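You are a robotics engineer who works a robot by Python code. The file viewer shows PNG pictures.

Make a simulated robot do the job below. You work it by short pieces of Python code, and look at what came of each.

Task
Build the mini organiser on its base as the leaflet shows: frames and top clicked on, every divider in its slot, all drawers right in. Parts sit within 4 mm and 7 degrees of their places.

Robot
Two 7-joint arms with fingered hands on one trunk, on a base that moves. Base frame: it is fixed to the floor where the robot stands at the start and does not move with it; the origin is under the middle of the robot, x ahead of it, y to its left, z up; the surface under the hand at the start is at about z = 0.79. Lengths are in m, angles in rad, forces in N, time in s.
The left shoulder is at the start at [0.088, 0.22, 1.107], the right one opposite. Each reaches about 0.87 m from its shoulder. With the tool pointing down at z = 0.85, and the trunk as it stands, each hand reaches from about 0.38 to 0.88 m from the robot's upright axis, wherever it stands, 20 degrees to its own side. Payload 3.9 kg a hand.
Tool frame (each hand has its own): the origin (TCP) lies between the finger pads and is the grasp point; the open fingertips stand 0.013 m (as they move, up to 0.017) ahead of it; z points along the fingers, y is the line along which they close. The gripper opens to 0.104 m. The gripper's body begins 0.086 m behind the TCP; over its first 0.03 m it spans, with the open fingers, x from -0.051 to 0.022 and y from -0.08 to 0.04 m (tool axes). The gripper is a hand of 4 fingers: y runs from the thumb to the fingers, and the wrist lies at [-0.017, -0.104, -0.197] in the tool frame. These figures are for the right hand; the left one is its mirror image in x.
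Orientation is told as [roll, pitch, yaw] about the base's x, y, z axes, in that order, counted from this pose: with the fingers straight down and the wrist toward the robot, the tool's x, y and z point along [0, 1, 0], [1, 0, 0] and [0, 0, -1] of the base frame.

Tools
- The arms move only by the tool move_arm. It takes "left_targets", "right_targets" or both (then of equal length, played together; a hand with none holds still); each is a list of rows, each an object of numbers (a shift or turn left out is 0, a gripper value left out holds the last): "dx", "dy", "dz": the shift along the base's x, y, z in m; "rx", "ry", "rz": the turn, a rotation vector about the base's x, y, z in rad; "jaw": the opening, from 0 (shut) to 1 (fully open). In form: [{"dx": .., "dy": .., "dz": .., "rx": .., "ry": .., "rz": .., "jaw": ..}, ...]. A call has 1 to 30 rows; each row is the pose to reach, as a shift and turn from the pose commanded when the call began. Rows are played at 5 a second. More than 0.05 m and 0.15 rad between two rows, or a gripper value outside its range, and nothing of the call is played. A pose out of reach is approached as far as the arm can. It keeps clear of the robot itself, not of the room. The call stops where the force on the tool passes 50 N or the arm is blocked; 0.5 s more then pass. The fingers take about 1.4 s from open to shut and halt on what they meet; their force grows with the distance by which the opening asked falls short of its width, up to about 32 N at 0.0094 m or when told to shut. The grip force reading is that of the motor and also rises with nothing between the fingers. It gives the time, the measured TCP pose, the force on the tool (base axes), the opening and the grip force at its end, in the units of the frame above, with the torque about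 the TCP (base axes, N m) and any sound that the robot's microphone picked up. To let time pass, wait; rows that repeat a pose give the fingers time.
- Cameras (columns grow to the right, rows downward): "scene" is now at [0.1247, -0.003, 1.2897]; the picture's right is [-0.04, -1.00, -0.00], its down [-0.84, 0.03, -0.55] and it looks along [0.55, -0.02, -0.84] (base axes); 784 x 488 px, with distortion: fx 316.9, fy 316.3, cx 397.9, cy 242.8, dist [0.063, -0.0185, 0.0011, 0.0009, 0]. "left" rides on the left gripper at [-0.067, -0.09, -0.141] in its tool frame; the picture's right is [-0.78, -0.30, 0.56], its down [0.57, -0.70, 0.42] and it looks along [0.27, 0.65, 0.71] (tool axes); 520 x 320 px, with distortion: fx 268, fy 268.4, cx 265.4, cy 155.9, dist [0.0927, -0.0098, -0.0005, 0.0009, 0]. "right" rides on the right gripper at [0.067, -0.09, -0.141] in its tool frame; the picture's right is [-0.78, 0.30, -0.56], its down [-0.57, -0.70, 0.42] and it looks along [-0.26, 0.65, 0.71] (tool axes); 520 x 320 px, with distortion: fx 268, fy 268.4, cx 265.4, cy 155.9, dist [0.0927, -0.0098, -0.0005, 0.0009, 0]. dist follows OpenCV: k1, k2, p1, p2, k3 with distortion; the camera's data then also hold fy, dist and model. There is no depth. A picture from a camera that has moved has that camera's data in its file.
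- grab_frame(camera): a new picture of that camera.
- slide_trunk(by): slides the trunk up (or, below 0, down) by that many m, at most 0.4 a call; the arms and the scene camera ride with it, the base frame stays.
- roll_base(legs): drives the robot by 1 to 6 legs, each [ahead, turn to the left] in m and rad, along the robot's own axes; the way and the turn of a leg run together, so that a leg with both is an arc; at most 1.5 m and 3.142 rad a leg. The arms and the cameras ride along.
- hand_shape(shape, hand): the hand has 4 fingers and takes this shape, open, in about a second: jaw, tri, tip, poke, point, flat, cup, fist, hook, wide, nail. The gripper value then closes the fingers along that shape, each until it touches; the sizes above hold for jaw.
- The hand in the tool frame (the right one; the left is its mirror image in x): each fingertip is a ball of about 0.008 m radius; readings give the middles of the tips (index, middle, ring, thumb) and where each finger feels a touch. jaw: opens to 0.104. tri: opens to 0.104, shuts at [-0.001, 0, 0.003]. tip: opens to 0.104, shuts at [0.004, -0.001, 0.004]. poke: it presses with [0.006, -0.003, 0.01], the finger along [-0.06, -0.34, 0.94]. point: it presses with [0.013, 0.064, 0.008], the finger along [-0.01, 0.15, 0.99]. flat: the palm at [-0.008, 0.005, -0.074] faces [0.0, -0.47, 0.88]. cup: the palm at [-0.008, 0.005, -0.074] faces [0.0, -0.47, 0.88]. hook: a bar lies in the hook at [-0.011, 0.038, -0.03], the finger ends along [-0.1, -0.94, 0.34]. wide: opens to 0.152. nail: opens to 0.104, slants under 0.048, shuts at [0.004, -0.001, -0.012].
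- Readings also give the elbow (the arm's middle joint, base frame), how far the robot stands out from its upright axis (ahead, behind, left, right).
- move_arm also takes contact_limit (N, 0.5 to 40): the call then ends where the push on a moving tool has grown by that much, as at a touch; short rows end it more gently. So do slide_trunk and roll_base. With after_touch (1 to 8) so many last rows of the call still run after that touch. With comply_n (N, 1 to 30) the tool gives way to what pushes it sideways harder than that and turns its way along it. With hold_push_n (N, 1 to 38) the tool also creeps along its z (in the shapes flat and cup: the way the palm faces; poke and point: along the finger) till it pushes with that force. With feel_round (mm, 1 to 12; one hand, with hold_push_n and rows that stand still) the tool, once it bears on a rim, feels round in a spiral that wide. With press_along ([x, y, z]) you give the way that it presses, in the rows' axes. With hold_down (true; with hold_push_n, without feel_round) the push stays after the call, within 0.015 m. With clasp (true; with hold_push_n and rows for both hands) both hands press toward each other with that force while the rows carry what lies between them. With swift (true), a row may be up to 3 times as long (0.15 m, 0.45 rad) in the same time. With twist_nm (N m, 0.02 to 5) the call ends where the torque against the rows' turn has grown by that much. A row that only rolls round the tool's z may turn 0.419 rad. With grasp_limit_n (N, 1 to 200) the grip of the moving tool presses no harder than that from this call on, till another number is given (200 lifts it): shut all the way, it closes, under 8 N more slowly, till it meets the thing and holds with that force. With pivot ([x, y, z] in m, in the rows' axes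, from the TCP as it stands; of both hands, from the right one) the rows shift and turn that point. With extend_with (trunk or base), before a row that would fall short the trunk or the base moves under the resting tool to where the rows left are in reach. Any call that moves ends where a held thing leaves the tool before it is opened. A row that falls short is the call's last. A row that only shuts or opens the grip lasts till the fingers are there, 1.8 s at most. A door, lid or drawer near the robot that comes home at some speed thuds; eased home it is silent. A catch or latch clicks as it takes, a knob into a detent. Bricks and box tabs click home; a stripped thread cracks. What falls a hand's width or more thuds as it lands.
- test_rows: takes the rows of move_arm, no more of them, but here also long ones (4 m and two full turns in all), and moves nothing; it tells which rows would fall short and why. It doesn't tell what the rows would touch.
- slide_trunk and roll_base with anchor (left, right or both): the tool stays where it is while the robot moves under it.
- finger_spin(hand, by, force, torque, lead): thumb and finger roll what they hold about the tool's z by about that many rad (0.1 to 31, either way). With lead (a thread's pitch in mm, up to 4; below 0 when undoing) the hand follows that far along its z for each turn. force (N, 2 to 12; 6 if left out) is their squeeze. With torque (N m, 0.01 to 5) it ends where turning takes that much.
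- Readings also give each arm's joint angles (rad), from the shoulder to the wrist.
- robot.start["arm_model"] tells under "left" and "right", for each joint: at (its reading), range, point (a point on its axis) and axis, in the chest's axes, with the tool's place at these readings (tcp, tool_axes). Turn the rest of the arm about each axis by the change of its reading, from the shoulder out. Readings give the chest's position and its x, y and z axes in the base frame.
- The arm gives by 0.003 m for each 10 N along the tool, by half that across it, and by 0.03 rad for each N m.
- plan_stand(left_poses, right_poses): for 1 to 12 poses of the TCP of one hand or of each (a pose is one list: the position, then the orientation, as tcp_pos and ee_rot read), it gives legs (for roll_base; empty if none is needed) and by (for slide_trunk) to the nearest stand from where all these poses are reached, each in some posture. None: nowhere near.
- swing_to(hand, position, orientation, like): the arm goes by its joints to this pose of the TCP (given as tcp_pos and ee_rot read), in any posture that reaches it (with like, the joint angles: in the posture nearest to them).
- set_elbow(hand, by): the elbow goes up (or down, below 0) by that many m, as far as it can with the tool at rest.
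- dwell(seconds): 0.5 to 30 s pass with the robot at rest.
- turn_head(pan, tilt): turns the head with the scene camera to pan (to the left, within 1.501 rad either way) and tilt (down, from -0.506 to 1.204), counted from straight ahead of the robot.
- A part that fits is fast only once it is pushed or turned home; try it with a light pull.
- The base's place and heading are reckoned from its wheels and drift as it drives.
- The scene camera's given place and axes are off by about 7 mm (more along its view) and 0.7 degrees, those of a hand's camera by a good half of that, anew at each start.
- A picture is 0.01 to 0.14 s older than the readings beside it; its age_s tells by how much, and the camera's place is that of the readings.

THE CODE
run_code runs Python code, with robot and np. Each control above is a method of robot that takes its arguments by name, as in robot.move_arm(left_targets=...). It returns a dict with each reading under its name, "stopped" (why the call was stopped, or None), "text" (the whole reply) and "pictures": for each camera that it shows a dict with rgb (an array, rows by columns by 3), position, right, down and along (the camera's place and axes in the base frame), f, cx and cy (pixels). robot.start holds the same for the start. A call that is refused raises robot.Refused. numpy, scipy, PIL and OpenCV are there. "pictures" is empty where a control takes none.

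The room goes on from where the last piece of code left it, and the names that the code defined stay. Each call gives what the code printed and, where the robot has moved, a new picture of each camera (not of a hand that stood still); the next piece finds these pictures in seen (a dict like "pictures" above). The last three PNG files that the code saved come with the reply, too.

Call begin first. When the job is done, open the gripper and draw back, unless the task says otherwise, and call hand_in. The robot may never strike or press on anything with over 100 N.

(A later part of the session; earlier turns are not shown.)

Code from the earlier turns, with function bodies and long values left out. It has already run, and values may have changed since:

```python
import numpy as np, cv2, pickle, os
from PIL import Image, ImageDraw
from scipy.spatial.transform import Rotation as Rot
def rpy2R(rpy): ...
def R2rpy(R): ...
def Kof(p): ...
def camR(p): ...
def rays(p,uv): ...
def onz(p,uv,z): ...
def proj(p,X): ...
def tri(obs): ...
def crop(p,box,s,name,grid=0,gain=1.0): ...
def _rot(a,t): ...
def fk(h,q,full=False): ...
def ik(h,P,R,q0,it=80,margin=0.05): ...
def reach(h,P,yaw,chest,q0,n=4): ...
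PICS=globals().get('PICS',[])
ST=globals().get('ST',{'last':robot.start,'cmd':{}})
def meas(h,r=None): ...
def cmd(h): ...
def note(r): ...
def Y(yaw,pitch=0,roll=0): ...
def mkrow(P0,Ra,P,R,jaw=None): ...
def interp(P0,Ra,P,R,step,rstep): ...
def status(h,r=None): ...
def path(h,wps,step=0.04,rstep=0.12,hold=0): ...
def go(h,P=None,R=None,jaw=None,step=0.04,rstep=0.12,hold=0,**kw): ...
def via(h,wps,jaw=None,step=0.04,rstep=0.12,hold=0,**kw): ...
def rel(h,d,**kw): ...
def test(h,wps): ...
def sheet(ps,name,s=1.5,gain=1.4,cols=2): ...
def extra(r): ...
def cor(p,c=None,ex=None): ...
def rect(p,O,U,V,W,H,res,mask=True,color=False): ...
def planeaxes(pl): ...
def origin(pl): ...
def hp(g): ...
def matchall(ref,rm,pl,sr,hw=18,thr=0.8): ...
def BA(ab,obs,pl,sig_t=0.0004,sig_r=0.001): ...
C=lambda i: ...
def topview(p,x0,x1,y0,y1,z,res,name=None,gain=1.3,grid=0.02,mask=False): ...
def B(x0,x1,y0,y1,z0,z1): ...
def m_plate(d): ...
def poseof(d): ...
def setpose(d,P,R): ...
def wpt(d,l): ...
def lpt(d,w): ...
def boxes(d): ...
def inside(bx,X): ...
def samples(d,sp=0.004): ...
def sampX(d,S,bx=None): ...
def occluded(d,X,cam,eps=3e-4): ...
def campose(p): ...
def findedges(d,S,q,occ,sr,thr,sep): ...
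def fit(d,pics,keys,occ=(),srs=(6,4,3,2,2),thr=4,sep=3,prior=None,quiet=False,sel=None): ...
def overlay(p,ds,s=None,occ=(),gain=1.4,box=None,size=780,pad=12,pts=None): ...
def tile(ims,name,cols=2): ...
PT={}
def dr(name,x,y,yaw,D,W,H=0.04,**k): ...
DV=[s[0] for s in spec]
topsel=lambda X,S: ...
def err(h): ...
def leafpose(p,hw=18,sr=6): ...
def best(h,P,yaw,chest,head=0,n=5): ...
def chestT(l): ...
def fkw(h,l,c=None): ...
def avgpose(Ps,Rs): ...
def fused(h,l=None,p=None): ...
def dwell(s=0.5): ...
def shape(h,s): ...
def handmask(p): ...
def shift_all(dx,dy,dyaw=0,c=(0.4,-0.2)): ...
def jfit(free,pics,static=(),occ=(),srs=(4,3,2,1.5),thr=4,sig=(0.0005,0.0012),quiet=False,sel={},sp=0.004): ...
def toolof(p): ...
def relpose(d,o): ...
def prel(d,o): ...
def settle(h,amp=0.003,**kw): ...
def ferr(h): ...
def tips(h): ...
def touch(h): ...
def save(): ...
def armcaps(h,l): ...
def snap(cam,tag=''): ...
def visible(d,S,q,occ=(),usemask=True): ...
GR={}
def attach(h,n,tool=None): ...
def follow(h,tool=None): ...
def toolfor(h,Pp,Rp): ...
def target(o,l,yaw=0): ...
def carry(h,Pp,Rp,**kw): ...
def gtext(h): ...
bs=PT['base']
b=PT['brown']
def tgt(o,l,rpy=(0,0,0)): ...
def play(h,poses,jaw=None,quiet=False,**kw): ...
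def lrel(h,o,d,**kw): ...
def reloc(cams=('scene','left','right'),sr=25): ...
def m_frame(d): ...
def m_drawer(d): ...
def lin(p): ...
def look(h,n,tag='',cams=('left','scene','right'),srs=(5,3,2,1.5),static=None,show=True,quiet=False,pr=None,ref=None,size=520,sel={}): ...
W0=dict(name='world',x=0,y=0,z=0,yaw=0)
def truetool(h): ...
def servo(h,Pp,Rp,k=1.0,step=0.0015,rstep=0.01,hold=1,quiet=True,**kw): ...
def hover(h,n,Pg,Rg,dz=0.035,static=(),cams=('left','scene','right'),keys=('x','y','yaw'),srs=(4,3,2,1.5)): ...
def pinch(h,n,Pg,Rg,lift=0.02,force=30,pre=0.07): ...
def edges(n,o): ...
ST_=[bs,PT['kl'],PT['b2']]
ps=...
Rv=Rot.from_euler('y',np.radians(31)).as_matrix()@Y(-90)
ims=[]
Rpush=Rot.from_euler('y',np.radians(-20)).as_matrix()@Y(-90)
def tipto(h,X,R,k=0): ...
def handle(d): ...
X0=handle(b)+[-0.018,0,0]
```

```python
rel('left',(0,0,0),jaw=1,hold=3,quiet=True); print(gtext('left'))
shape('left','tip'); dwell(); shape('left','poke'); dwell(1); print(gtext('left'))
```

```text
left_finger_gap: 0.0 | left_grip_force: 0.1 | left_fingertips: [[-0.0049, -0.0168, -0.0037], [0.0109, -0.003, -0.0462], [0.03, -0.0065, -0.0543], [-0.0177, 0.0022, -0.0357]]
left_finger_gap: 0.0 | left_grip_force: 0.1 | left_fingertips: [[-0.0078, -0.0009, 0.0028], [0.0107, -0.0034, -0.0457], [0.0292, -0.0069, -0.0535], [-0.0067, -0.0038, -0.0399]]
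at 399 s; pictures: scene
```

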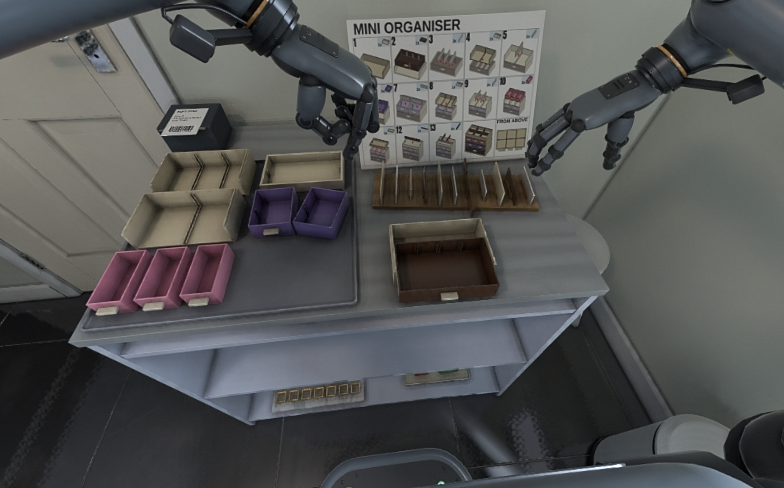

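```python
def measure(free,static=(),cams=('left','scene','right'),srs=(5,3,2,1.5),show=None,size=520,tag='m',quiet=False,**kw):
    ps=[snap(c,tag) for c in cams]
    jfit(free,ps,static=static,occ=PT.values(),srs=srs,quiet=quiet,**kw)
    if show!=[]: tile([overlay(p,show or [d for d,_ in free],occ=PT.values(),size=size) for p in ps],'a.png',3)
    return ps
go('left',tipto('left',X0+[0,0,0.13],Rpush),Rpush,step=0.03,rstep=0.05,quiet=True)
go('left',tipto('left',X0+[0,0,0.03],Rpush),step=0.02,quiet=True)
go('left',tipto('left',X0,Rpush),step=0.005,contact_limit=3,hold=1); print(tips('left')[0],handle(b))
r=go('left',tipto('left',X0+[0.011+0.032,0,0],Rpush),step=0.003,contact_limit=4,hold=1); dwell(); print(tips('left')[0],gtext('left'))
b['x']=tips('left')[0][0]+0.007+0.012+0.05125
ps=measure([(b,['x','y','yaw']),(bs,dict(x=.003,y=.003,yaw=.02))],static=[PT['kl'],PT['b2']],srs=(6,4,3,2,1.5)); prel(b,bs)
```

```text
left t=405 P=[ 0.2295 -0.2422  0.8238] rpy=[ 20.1  -0.2 -90. ] err=[ 0.7 -2.1 -1.5] rerr=[-0.2 -0.1 -0. ] F=[0.5, 0.8, 0.6] T=[0.0, 0.02, 0.0] gap=0.0 grip=0.0
[ 0.2248 -0.2414  0.8183] [ 0.2412 -0.24    0.82  ]
left t=408 P=[ 0.2724 -0.2407  0.8246] rpy=[ 20.1  -0.2 -90. ] err=[ 0.6 -0.6 -0.7] rerr=[-0.2 -0.1 -0. ] F=[-0.2, -0.8, 0.1] T=[0.0, 0.0, 0.0] gap=0.0 grip=0.0
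[ 0.2677 -0.2406  0.8196] left_finger_gap: 0.0 | left_grip_force: 0.0 | left_fingertips: [[-0.0071, -0.0001, 0.0031], [0.0107, -0.0034, -0.0457], [0.0292, -0.0069, -0.0535], [-0.0068, -0.0024, -0.0405]]
  brown x=338.9(0.5) y=-239.3(0.4) yaw=-1.01(0.24) n [71, 104, 436]
  base x=346.8(0.4) y=-239.9(0.4) yaw=-0.78(0.21) n [67, 184, 480]
  med 0.43 pic shifts [[0.1, -0.1, 0.0], [-0.1, 0.1, 0.0], [-0.2, 0.2, -0.0]]
  brown in base: xyz=[-7.8  0.5  7.3] rpy=[ 0.    0.   -0.23]
at 409 s; pictures: scene, left, a.png
```

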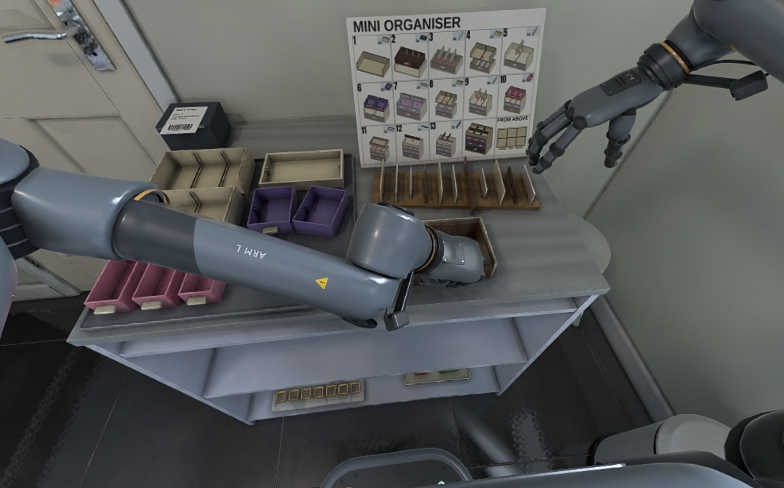

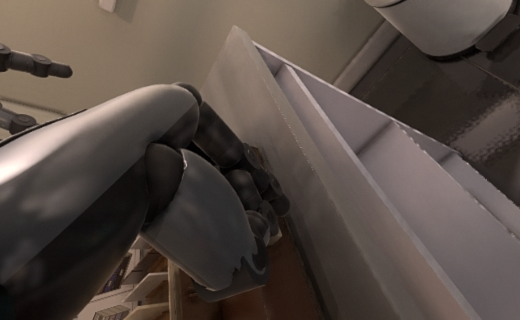

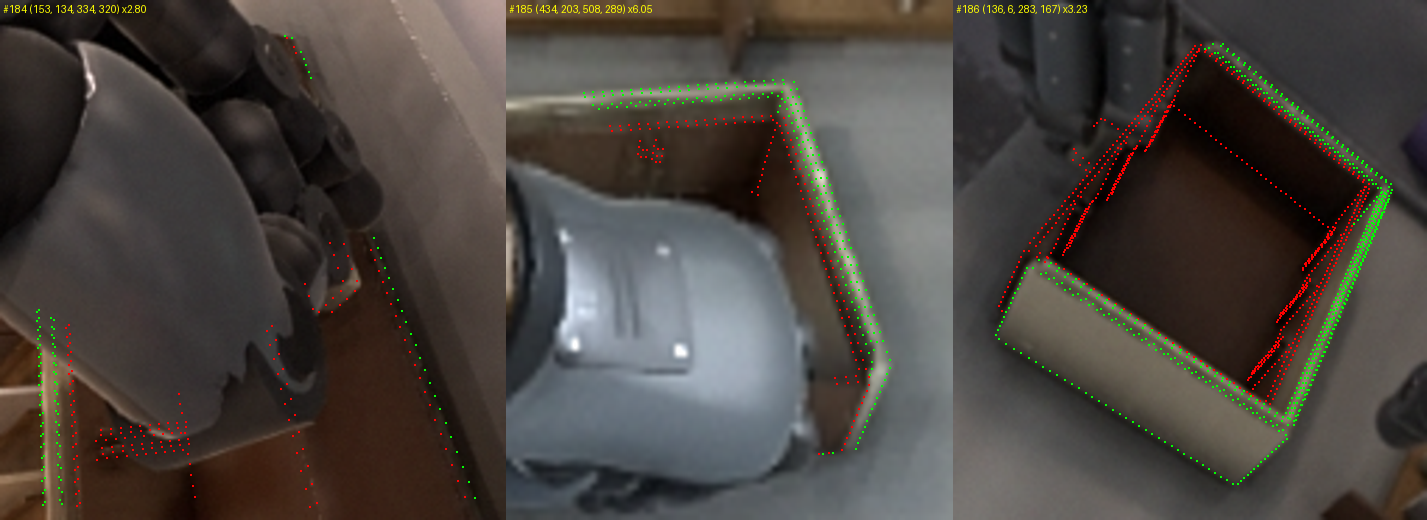

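```python
rel('left',(0.0075,0,0),step=0.0015,contact_limit=5,hold=2); print(gtext('left'))
rel('left',(-0.015,0,0),step=0.005,quiet=True); rel('left',(0,0,0.13),step=0.02,quiet=True)
go('left',(0.39,-0.13,0.96),Y(-70),step=0.03,rstep=0.05,hold=1,quiet=True); dwell()
b['x']+=0.0075; bs['x']+=0.001
ps=measure([(b,['x','y','z','yaw']),(bs,dict(x=.003,y=.003,yaw=.02))],static=[PT['kl'],PT['b2']],srs=(4,3,2,1.5)); prel(b,bs); save()
```

```text
left t=410 P=[ 0.2815 -0.2427  0.8239] rpy=[ 20.1  -0.1 -90. ] err=[ 2.2 -2.6 -1.4] rerr=[-0.1 -0.1 -0. ] F=[-0.8, -0.6, -0.3] T=[0.0, 0.01, -0.02] gap=0.0 grip=0.0
left_finger_gap: 0.0 | left_grip_force: 0.0 | left_fingertips: [[-0.0071, -0.0001, 0.0031], [0.0107, -0.0034, -0.0457], [0.0292, -0.0069, -0.0535], [-0.0068, -0.0024, -0.0405]] | left_touch: [[-0.0001, 0.0007, 0.0063], -, -, -]
  brown x=345.9(0.4) y=-238.7(0.3) z=796.4(0.3) yaw=-0.80(0.15) n [434, 468, 434]
  base x=347.5(0.4) y=-240.1(0.3) yaw=-0.75(0.11) n [518, 571, 475]
  med 0.45 pic shifts [[0.1, -0.0, -0.2], [-0.0, 0.1, 0.0], [0.1, 0.1, 0.0]]
  brown in base: xyz=[-1.6  1.5  6.9] rpy=[ 0.    0.   -0.04]
at 416 s; pictures: scene, left, a.png
```

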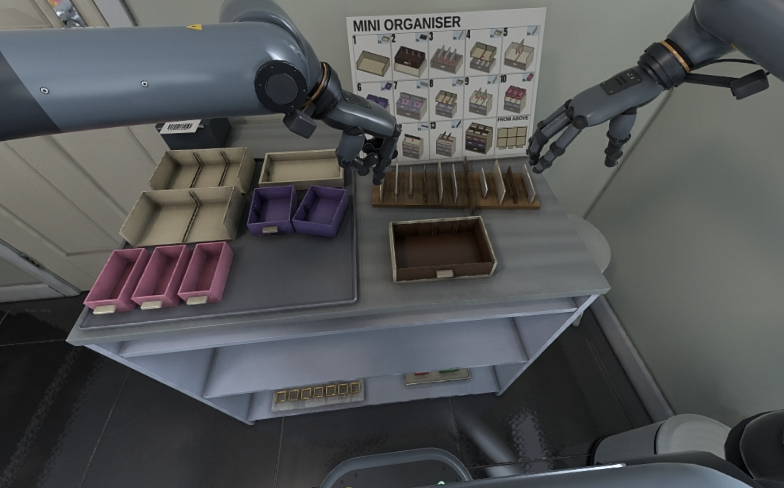

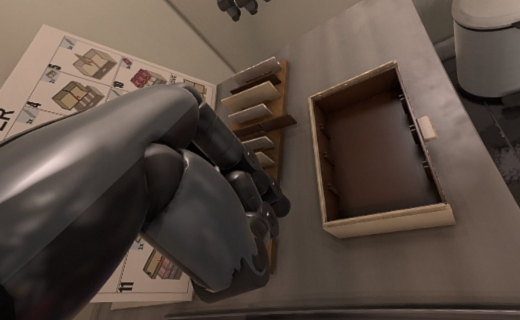

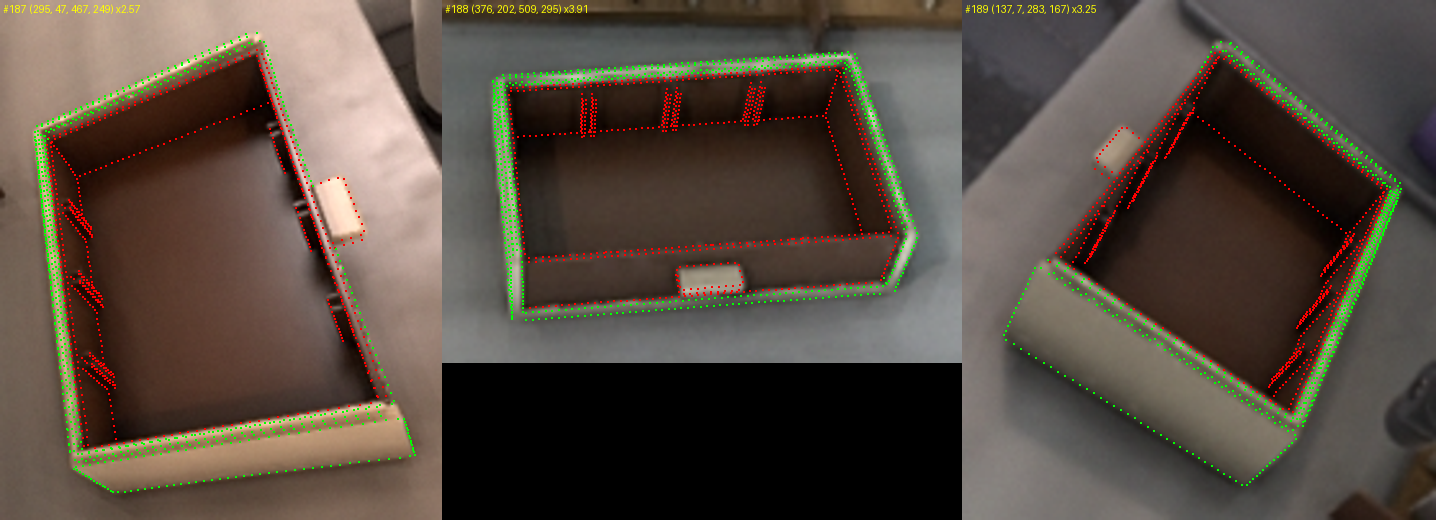

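```python
go('left',(0.385,-0.05,0.92),Y(-75),step=0.02,rstep=0.05,quiet=True)
shape('right','tri'); rel('right',(0,0,0),jaw=0.09,quiet=True)
for n in DV:
    if n[0] in 'ws': PT[n]['W']=0.0025
def plategrasp(h,n,depth=0.006,along=0.0,flip=False):
    d=PT[n]; yaw=np.degrees(d['yaw'])+(90 if (h=='right')!=flip else -90)
    return wpt(d,(along,0,d['H']-depth))+[0,0,0.003],Y(yaw)
Pg,Rg=plategrasp('right','w3'); print(Pg,test('right',[(Pg+[0,0,0.11],Rg),(Pg,Rg)]))
go('right',Pg+[0,0,0.11],Rg,step=0.03,rstep=0.05,quiet=True)
ps=hover('right','w3',Pg,Rg,dz=0.03,static=[PT[n] for n in('k2','b3','s2','kl','w2')],cams=('right','scene'),keys=dict(x=.002,y=.002,yaw=.01,H=.002))
```

```text
[ 0.5043 -0.4649  0.826 ] every row is in reach
right fingertips at the last pose, as now bent (base frame): [[0.499, -0.457, 0.824], [0.517, -0.46, 0.825], [0.534, -0.475, 0.882], [0.504, -0.47, 0.826]]
ferr [ 0.53  0.63  1.   -0.27 -0.19  0.07]
  w3 x=504.4(0.5) y=-464.3(0.4) yaw=-7.14(0.44) H=33.1(0.7) n [66, 70]
  med 0.38 pic shifts [[-0.4, 0.4, -0.0], [-0.0, 0.1, -0.0]]
tips in part [[-7.3, 13.9, 56.9], [11.4, 13.3, 57.1], [30.7, -7.4, 115.3], [0.6, -13.0, 58.3]]
at 428 s; pictures: scene, right, left, a.png
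```

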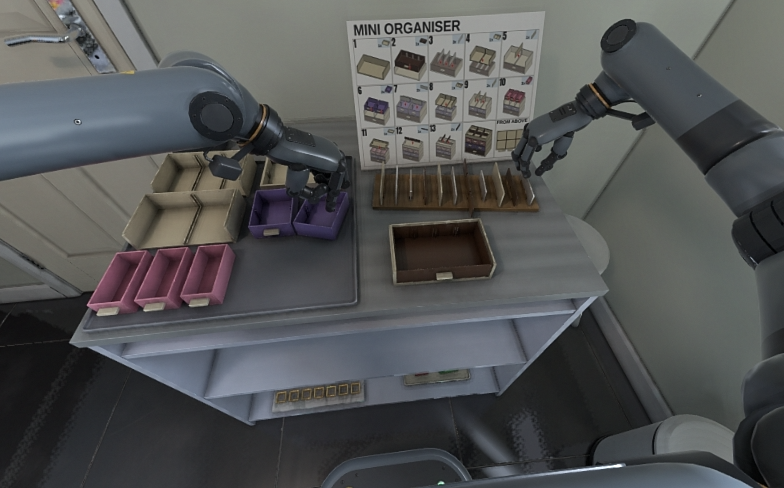

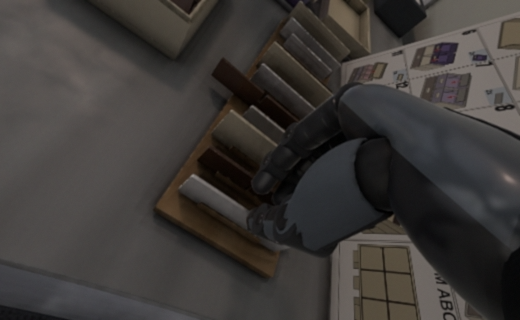

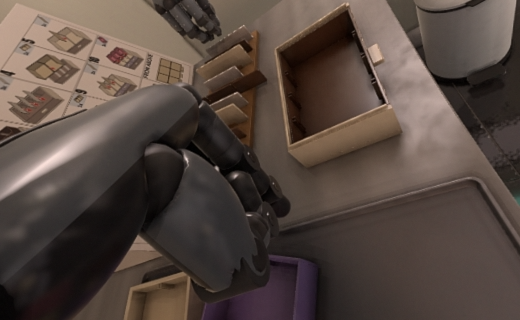

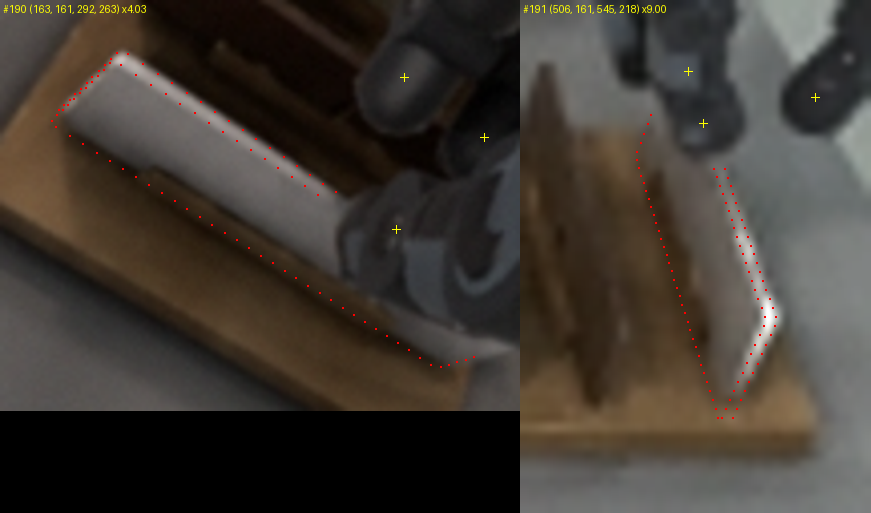

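```python
for n in DV: PT[n]['H']-=0.0035; PT[n]['z']=0.7995
Pg,Rg=plategrasp('right','w3')
r=go('right',Pg,Rg,step=0.003,contact_limit=2.5,hold=1); print(gtext('right')); print((lpt(PT['w3'],tips('right'))*1000).round(1).tolist())
if not r['stopped']:
    rel('right',(0,0,0),jaw=0,hold=4,grasp_limit_n=12); print(gtext('right')); attach('right','w3')
    rel('right',(0,0,0.015),step=0.002,hold=1,contact_limit=4); print(gtext('right'))
    rel('right',(0,0,0.025),step=0.005,hold=1); dwell()
    ps=look('right','w3',static=[PT[n] for n in('k2','b3','s2','kl','w2')],ref=W0,srs=(6,4,3,2,1.5))
```

```text
right t=430 P=[ 0.5063 -0.464   0.8256] rpy=[-0.2  0.3 82.9] err=[ 1.9  0.3 -0.5] rerr=[-0.3 -0.1  0. ] F=[1.0, 0.5, 0.1] T=[-0.01, 0.02, -0.02] gap=0.0101 grip=0.0
right_finger_gap: 0.0101 | right_grip_force: 0.0 | right_fingertips: [[0.0077, 0.0138, 0.004], [-0.011, 0.0132, 0.0039], [-0.0305, -0.0078, -0.0542], [-0.0002, -0.0131, 0.0028]]
[[-6.2, 14.7, 23.0], [12.5, 14.2, 23.1], [31.9, -6.6, 81.4], [1.7, -12.1, 24.3]]
right t=432 P=[ 0.5063 -0.4638  0.8258] rpy=[-0.3  0.3 82.9] err=[ 1.9  0.5 -0.3] rerr=[-0.3 -0.2  0. ] F=[-0.5, -0.1, 0.0] T=[-0.01, -0.01, 0.01] gap=0.0 grip=12.4
right_finger_gap: 0.0 | right_grip_force: 12.4 | right_fingertips: [[0.007, 0.0075, 0.0044], [-0.0112, 0.0065, 0.0035], [-0.0304, -0.0057, -0.0617], [0.0, -0.0069, 0.0028]] | right_touch: [[0.0076, 0.0021, 0.0034], [-0.0107, 0.0019, 0.0032], -, [-0.0002, -0.001, 0.0026]]
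right t=434 P=[ 0.5062 -0.4646  0.8414] rpy=[-0.3  0.3 82.9] err=[ 1.8 -0.3  0.3] rerr=[-0.3 -0.2  0. ] F=[-0.5, 0.4, -0.6] T=[0.0, -0.01, 0.0] gap=0.0 grip=12.4
right_finger_gap: 0.0 | right_grip_force: 12.4 | right_fingertips: [[0.007, 0.0075, 0.0044], [-0.0112, 0.0065, 0.0035], [-0.0306, -0.0049, -0.0647], [0.0, -0.0069, 0.0028]] | right_touch: [[0.0071, 0.0024, 0.0032], [-0.0113, 0.0013, 0.0033], -, [0.0004, -0.0002, 0.0029]]
right t=435 P=[ 0.5049 -0.4631  0.8665] rpy=[-0.3  0.3 82.9] err=[0.5 1.2 0.4] rerr=[-0.3 -0.2  0. ] F=[0.5, -0.4, 0.5] T=[-0.02, 0.01, 0.03] gap=0.0 grip=11.9
  w3 x=503.8(0.5) y=-464.3(0.5) z=839.1(0.5) yaw=-7.40(0.82) roll=-3.05(0.87) pitch=-0.64(0.87) n [64, 46, 40]
  med 0.38 pic shifts [[-0.1, -0.3, -0.1], [-0.0, 0.1, 0.0], [-0.8, 0.7, -0.1]]
  w3 in world: xyz=[ 503.8 -464.3  839.1] rpy=[-3.05 -0.64 -7.4 ]
at 436 s; pictures: scene, right, a.png
```

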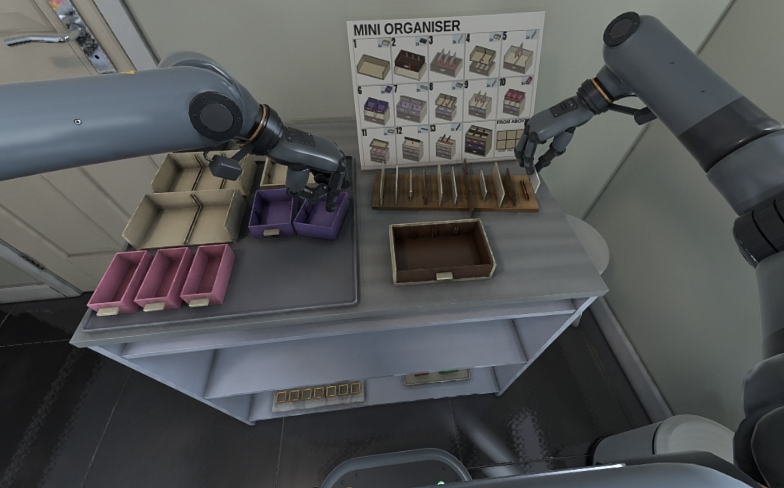

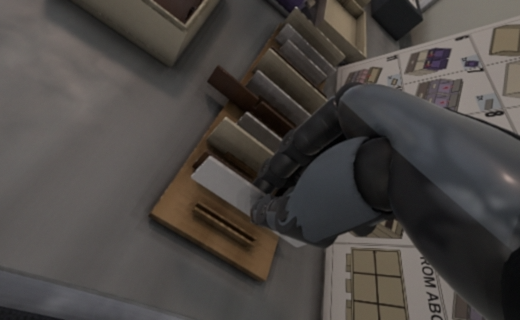

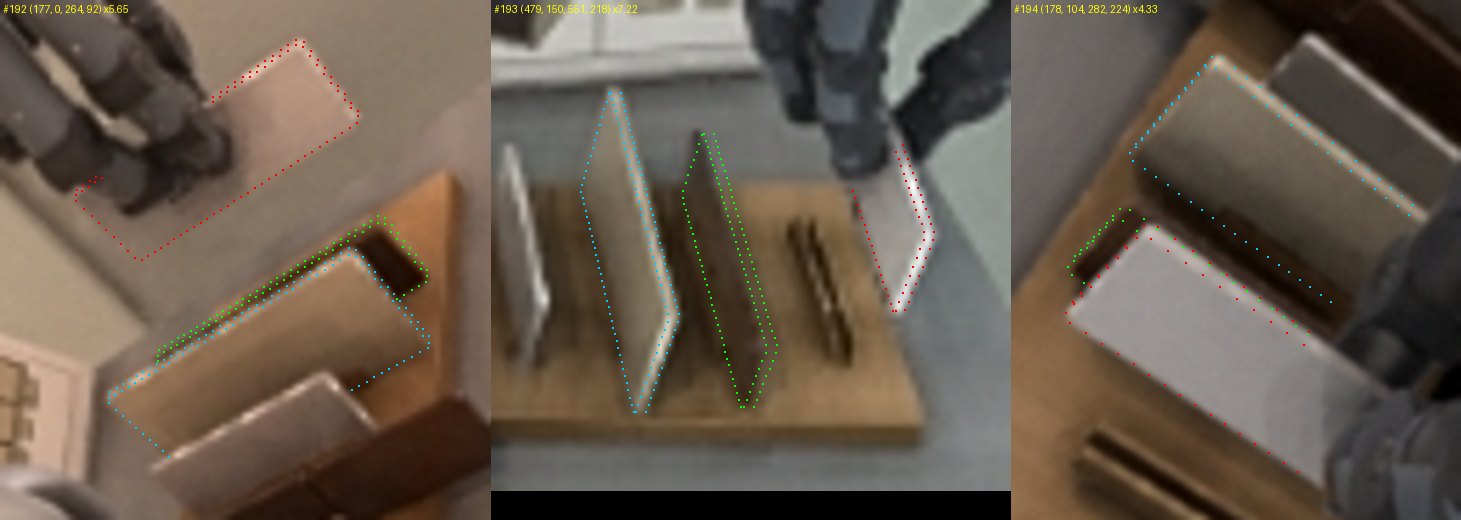

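```python
for n in('k1','k2','kl'): PT[n]['H']-=0.002
w=PT['w3']
rel('right',(0,0,0.05),step=0.02,quiet=True)
carry('right',*tgt(b,(0,0.0419,0.095)),step=0.025,rstep=0.04,quiet=True)
carry('right',*tgt(b,(0,0.0419,0.052)),step=0.01,quiet=True); settle('right',0.002); dwell()
ps=look('right','w3',static=[b,bs],pr=['x','y','z','yaw','roll','pitch','D','H','W'],srs=(5,3,2,1.5),size=520)
def partview(p,d,x0,x1,y0,y1,z,res,gain=2.0,marks=()):
    q=cor(p); P,R=poseof(d); Wd=int((y1-y0)/res); Hd=int((x1-x0)/res)
    g,m=rect(q,wpt(d,(x1,y1,z)),-R[:,1],-R[:,0],Wd,Hd,res,mask=False,color=True)
    I=Image.fromarray(np.clip(g*gain*m[...,None],0,255).astype(np.uint8)); dr=ImageDraw.Draw(I)
    for x,y in marks:
        X,Yp=(y1-y)/res,(x1-x)/res; dr.line([X,Yp-14,X,Yp-7],fill=(0,255,0)); dr.line([X,Yp+7,X,Yp+14],fill=(0,255,0))
    dr.text((2,2),f"#{p['id']} {p['cam']}",fill=(255,255,0)); return I
mk=[(x*0.047,k*0.0419) for x in(-1,1) for k in(-1,0,1)]
tile([partview(p,b,-0.06,0.06,-0.07,0.07,0.0335,0.00018,marks=mk,gain=2.6) for p in(PICS[187],ps[0],ps[2],ps[1])],'b.png')
```

```text
w3 x=347.6(0.4) y=-197.3(0.4) z=847.7(0.6) yaw=-0.01(0.58) roll=0.24(0.91) pitch=0.49(0.60) D=98.4(0.7) H=32.2(0.8) W=1.1(0.7) n [74, 61, 42]
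  med 0.45 pic shifts [[-0.1, -0.4, -0.0], [0.0, 0.1, 0.1], [-0.0, -0.1, 0.1]]
  w3 in brown: xyz=[ 1.1 41.4 51.2] rpy=[0.24 0.49 0.78]
at 445 s; pictures: scene, right, a.png, b.png
```

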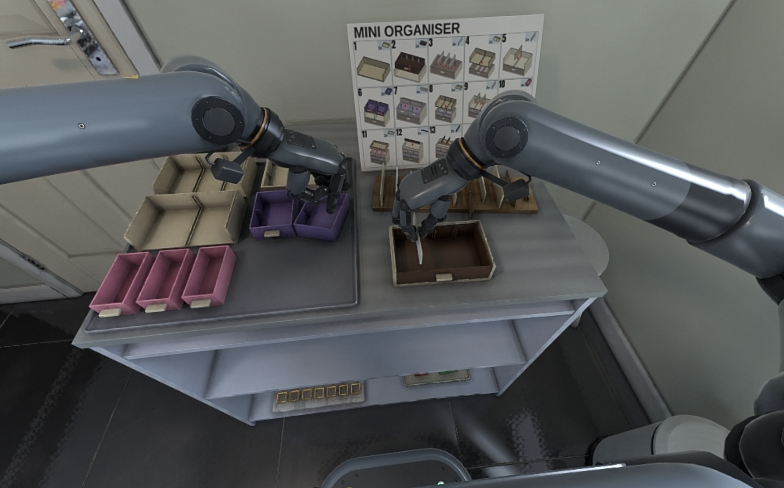

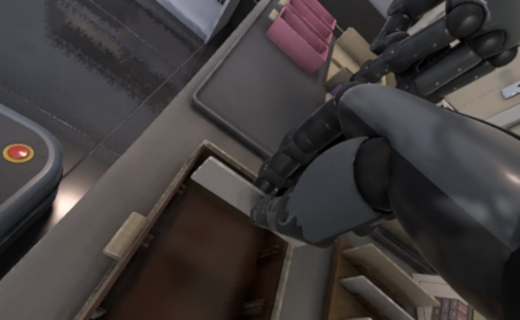

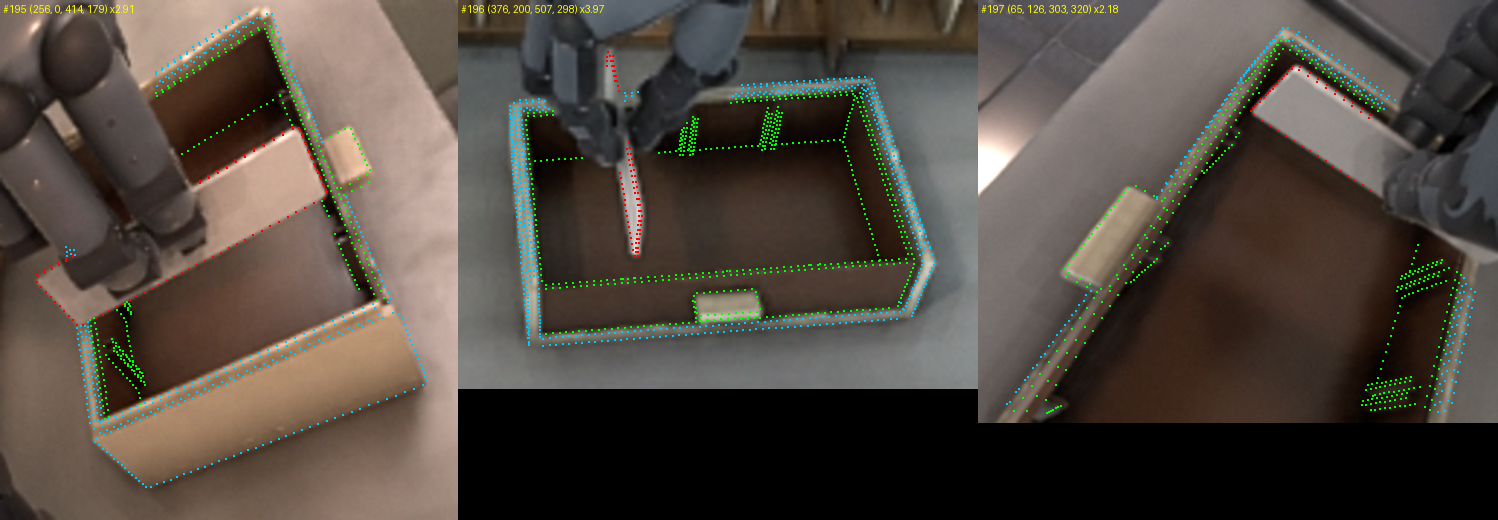

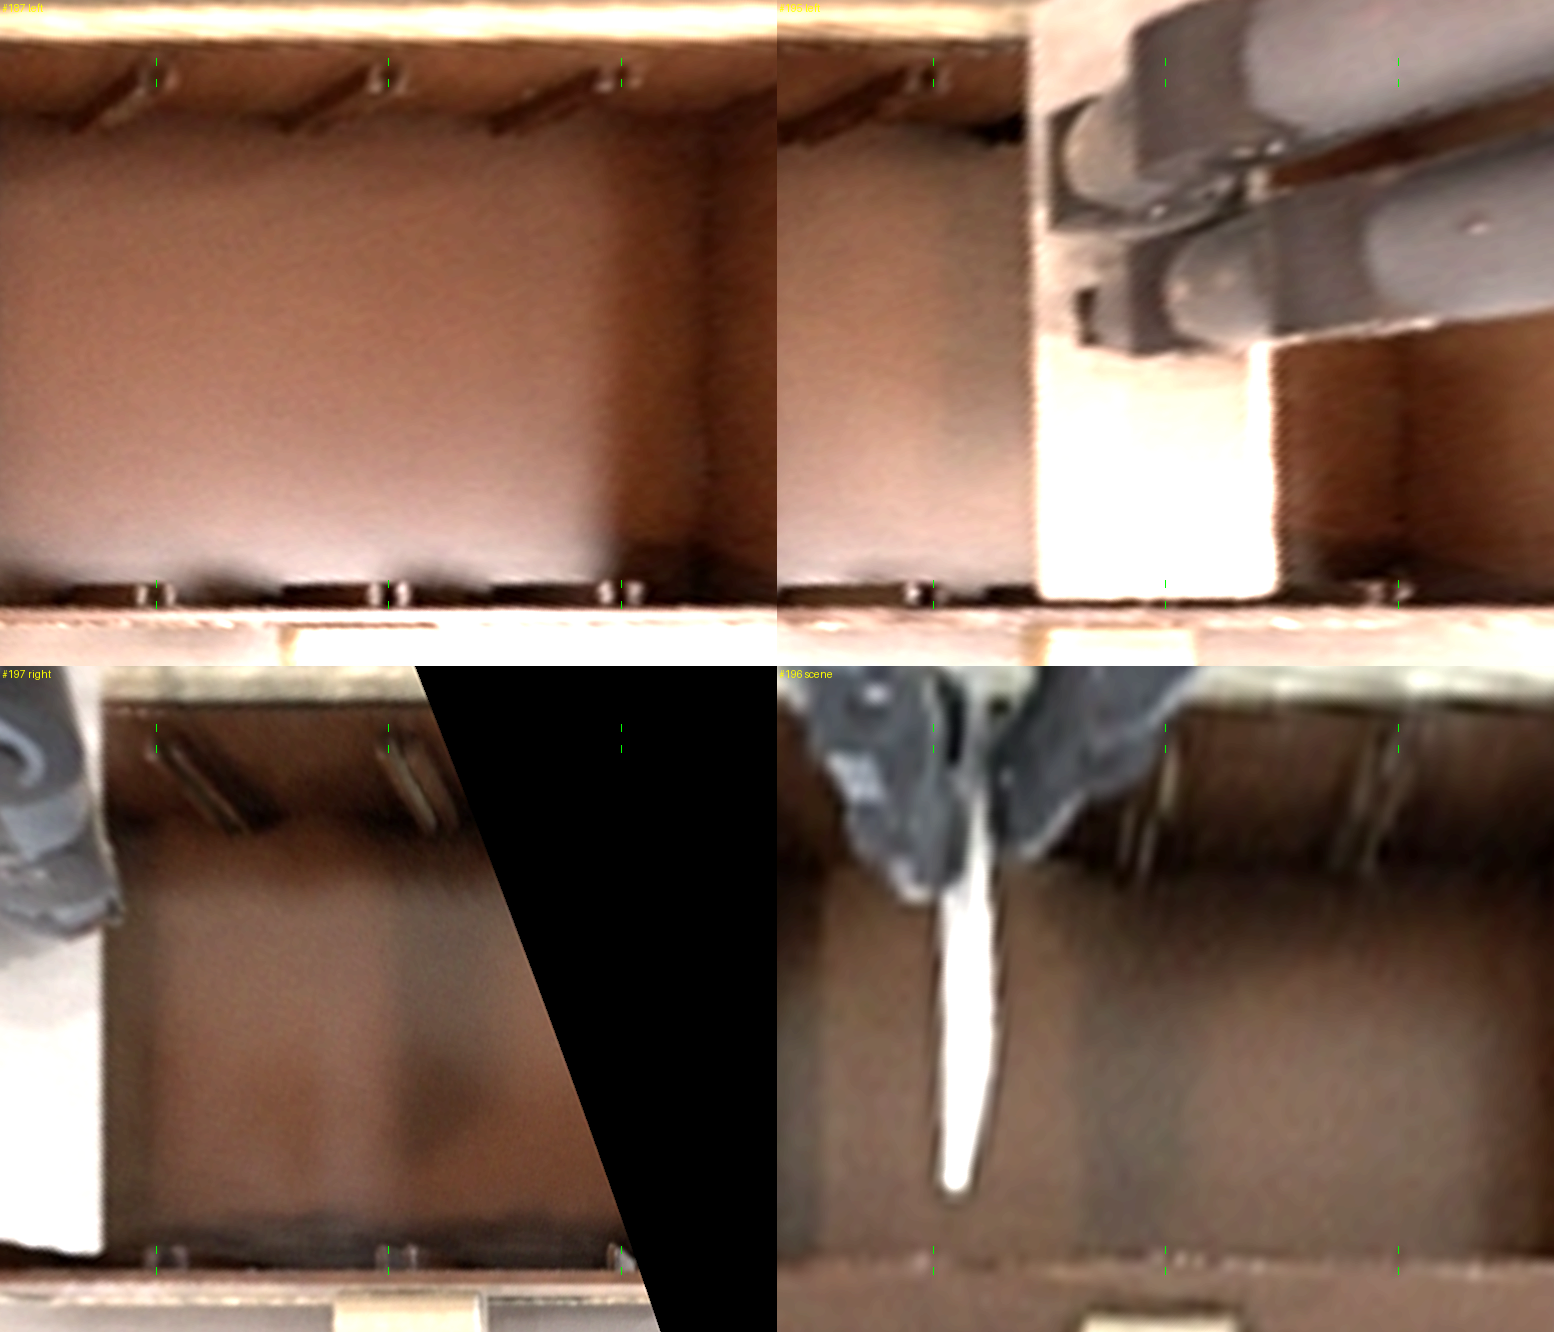

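```python
def ribpair(p,d,c,z,axis=1,half=0.0014,sr=0.004,sep=0.005):
    """centre of a bright rib-top pair near local point c, on local plane z; returns offset along axis, score, world point"""
    q=cor(p); e=np.eye(3)[axis]; o=np.eye(3)[1-axis]; s=np.arange(-0.010,0.01001,0.0001); c=np.array([c[0],c[1],z])
    g=cv2.cvtColor(p['rgb'],cv2.COLOR_RGB2GRAY).astype(np.float32); prof=0
    for u in np.linspace(-half,half,7):
        uv=proj(q,wpt(d,c+s[:,None]*e+u*o)).astype(np.float32)
        if uv.min()<1 or uv[:,0].max()>g.shape[1]-2 or uv[:,1].max()>g.shape[0]-2: return None
        prof=prof+cv2.remap(g,uv[None,:,0],uv[None,:,1],cv2.INTER_CUBIC)[0]/7
    best=None
    for t in np.arange(-sr,sr,0.00005):
        T=np.exp(-0.5*((s-t-sep/2)/0.0009)**2)+np.exp(-0.5*((s-t+sep/2)/0.0009)**2); m=np.abs(s-t)<0.0055
        A=np.c_[np.ones(m.sum()),s[m]-t]; rr=lambda v:v-A@np.linalg.lstsq(A,v,rcond=None)[0]
        a,b_=rr(T[m]),rr(prof[m]); sc=a@b_/np.linalg.norm(a)/np.linalg.norm(b_)
        if best is None or sc>best[1]: best=(t,sc)
    cl=lpt(d,q['position']); return best[0],best[1],(c[axis]-cl[axis])/(cl[2]-z)
def slotsolve(pics,d,pts,z,axis=1,thr=0.75):
    rows=[]
    for p in pics:
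        for c in pts:
            r=ribpair(p,d,c,z,axis)
            if r and r[1]>thr: rows.append((p['id'],c[0],c[1],r[0]*1000,r[1],r[2]))
    rows=np.array(rows); print(rows.round(3))
    A=np.c_[np.ones(len(rows)),rows[:,5],rows[:,1 if axis==1 else 2]]; x=np.linalg.lstsq(A,rows[:,3],rcond=None)[0]
    print('offset mm %.2f  dz mm %.2f  yaw mrad %.1f'%tuple(x),'res',(rows[:,3]-A@x).round(1)); return x
for i in(187,189,195,197):
    PICS[i].pop('ex',None); jfit([],[PICS[i]],static=[bs,PT['kl'],PT['b2'],PT['b1'],PT['w2'],PT['pink1']],occ=PT.values(),srs=(3,2,1.5),quiet=True); print(PICS[i]['ex']*1000)
x=slotsolve([PICS[i] for i in(187,189,195,197)],b,mk,0.0335)
```

```text
[ 0.1029  0.0109 -0.2877  0.0925  0.3655 -0.1839]
[ 0.1386  0.1164 -0.0451 -0.3776  0.3465  0.2306]
[-0.0227 -0.3902 -0.0473  0.613  -0.0843 -0.2553]
[-0.0772 -0.3209  0.122  -0.0766 -0.1428 -0.2744]
[[187.     -0.047  -0.042   0.35    0.984  -0.777]
 [187.     -0.047   0.      0.15    0.986  -0.621]
 [187.     -0.047   0.042   0.1     0.957  -0.466]
 [187.      0.047  -0.042  -0.      0.928  -0.777]
 [187.      0.047   0.     -0.1     0.858  -0.621]
 [187.      0.047   0.042  -0.25    0.965  -0.466]
 [189.     -0.047   0.     -2.8     0.753   1.196]
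 [189.     -0.047   0.042  -2.45    0.862   1.356]
 [195.     -0.047  -0.042   1.95    0.985  -1.302]
 [195.     -0.047   0.      1.4     0.841  -1.118]
 [195.     -0.047   0.042   1.3     0.751  -0.935]
 [195.      0.047   0.042   0.75    0.87   -0.935]
 [197.     -0.047   0.     -1.45    0.901   0.343]
 [197.     -0.047   0.042  -1.65    0.978   0.575]]
offset mm -0.85  dz mm -1.71  yaw mrad -5.2 res [-0.4 -0.3 -0.1 -0.2 -0.1  0.1 -0.1  0.5  0.3  0.1  0.3  0.2 -0.3 -0.1]
at 445 s; pictures: none, as the robot has not moved
```

```python
b['y']-=0.00085; b['yaw']-=0.003; b['rh']=0.032
w.update(W=0.0025,D=0.0978,H=0.031)
SREF=[bs,PT['kl'],PT['b2'],PT['b1'],PT['w2']]
def corners(n,o):
    d=PT[n]; c=lpt(o,wpt(d,[(x*d['D']/2,0,0) for x in(-1,1)]))*1000
    print('     bottom corners',c.round(1).tolist()); return c
ps=look('right','w3',static=SREF,ref=b,pr=['x','y','z','yaw','roll','pitch','D','H'],srs=(3,2,1.5),show=False)
def steps(h,n,o,seq,static,k=0.6,tol=0.0022,cams=('left','scene','right'),lim=3,fn=None,yaw0=0,pr=None):
    for l,rpy in seq:
        P0,R0_=poseof(o); Pt=wpt(o,l); Rt=R0_@Rot.from_euler('z',np.radians(yaw0)).as_matrix()@Rot.from_euler('xyz',np.radians(rpy)).as_matrix()
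        g0=GR[h]; r=servo(h,Pt,Rt,k=k,contact_limit=lim,hold=2)
        ps=look(h,n,static=static,ref=o,show=False,quiet=True,srs=(3,2,1.5),cams=cams,pr=pr); (fn or corners)(n,o)
        e=np.array([[-PT[n]['D']/2,0,0],[PT[n]['D']/2,0,0]]); slip=((e@GR[h][2].T+GR[h][1])-(e@g0[2].T+g0[1]))
        print('     slip in hand z',(slip[:,2]*1000).round(1),'F',ST['last'][h+'_ft_force'],'T',ST['last'][h+'_ft_torque'])
        if r['stopped'] or np.abs(slip[:,2]).max()>tol: print('  HALT'); break
    else: ps.append(None)
    ok=ps[-1] is None; ps=[p for p in ps if p is not None]
    tile([overlay(p,[PT[n]],occ=PT.values(),size=520,pad=25) for p in ps],'a.png',3); return ok
ys=0.0419
ok=steps('right','w3',b,[((-0.002,ys,0.044),(0,3,0)),((-0.002,ys,0.0385),(0,3,0)),((0.0005,ys,0.0365),(0,3,0))],SREF)
```

```text
w3 x=347.2(0.4) y=-196.9(0.4) z=848.7(0.4) yaw=-0.12(0.55) roll=0.38(0.76) pitch=0.50(0.61) D=97.9(0.7) H=30.1(0.5) n [70, 57, 40]
  med 0.36 pic shifts [[-0.0, -0.4, -0.0], [0.0, 0.3, -0.0], [-0.1, -0.4, 0.1]]
  w3 in brown: xyz=[ 0.6 42.6 52.2] rpy=[0.38 0.5  0.85]
  w3 in brown: xyz=[-1.1 41.9 44.1] rpy=[-0.51  3.03 -0.54]
     bottom corners [[-49.9, 42.3, 46.7], [47.8, 41.4, 41.5]]
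     slip in hand z [0.6 0.5] F [-0.1, -0.6, 0.4] T [0.03, 0.01, 0.01]
  w3 in brown: xyz=[-1.7 42.9 39. ] rpy=[0.1  2.95 0.06]
     bottom corners [[-50.6, 42.9, 41.6], [47.2, 43.0, 36.5]]
     slip in hand z [-0.2 -0.3] F [-0.2, -0.8, -0.7] T [-0.02, 0.0, 0.04]
  w3 in brown: xyz=[-0.2 42.1 38. ] rpy=[0.37 3.89 0.04]
     bottom corners [[-49.0, 42.1, 41.4], [48.7, 42.1, 34.7]]
     slip in hand z [-0.4  1.1] F [-1.2, -0.4, 0.0] T [0.03, 0.0, -0.03]
at 449 s; pictures: scene, right, a.png
```

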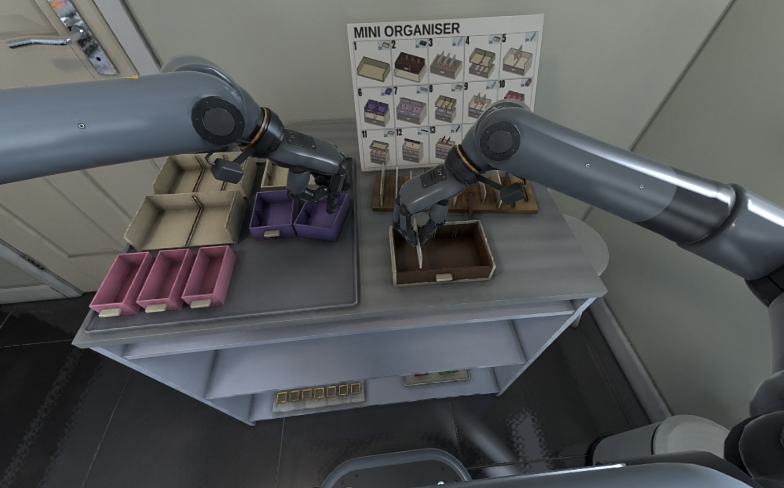

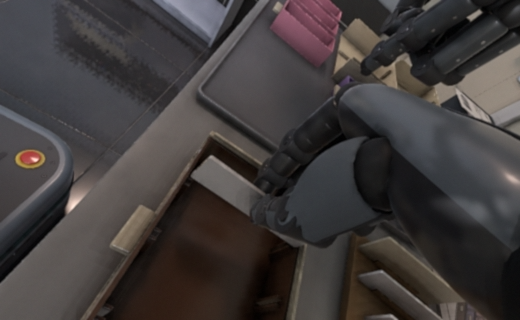

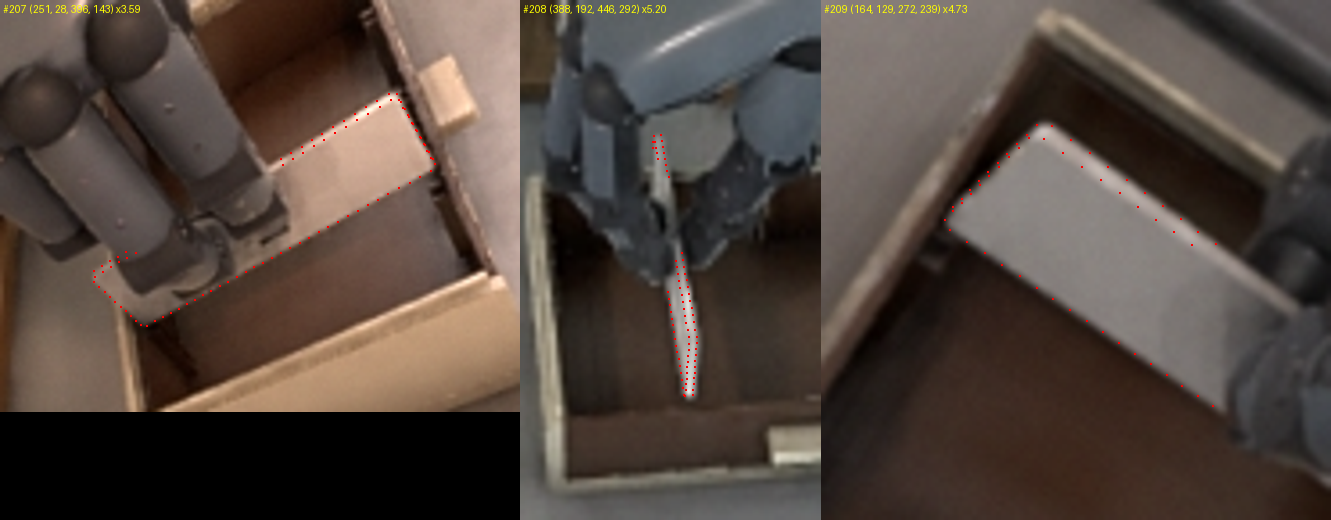

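```python
ok=steps('right','w3',b,[((0.0005,ys,0.0340),(0,3,0)),((0.0002,ys,0.0312),(0,2.5,0)),((0.0,ys,0.028),(0,1,0)),((0.0,ys,0.024),(0,0,0))],SREF)
```

```text
w3 in brown: xyz=[ 0.1 42.7 34.5] rpy=[-0.1   2.16 -0.26]
     bottom corners [[-48.8, 42.9, 36.3], [49.1, 42.5, 32.6]]
     slip in hand z [ 0.1 -1.5] F [-0.5, -0.2, -0.4] T [0.02, -0.04, -0.01]
  w3 in brown: xyz=[-0.1 42.5 31.1] rpy=[0.13 2.76 0.06]
     bottom corners [[-49.0, 42.4, 33.4], [48.8, 42.5, 28.7]]
     slip in hand z [-0.2  0. ] F [0.8, -0.3, 0.1] T [0.01, 0.01, 0.01]
  w3 in brown: xyz=[ 1.  42.5 28.6] rpy=[ 0.16  0.47 -0.06]
     bottom corners [[-48.0, 42.6, 29.0], [49.9, 42.5, 28.2]]
     slip in hand z [ 0.7 -0.3] F [-0.7, -0.4, -0.1] T [0.01, 0.02, 0.01]
  w3 in brown: xyz=[ 1.2 42.1 23.5] rpy=[-0.36 -0.09 -0.14]
     bottom corners [[-47.8, 42.3, 23.5], [50.1, 42.0, 23.6]]
     slip in hand z [0.3 0.2] F [-0.9, -0.4, -0.4] T [-0.02, 0.0, -0.06]
at 454 s; pictures: scene, right, a.png
```

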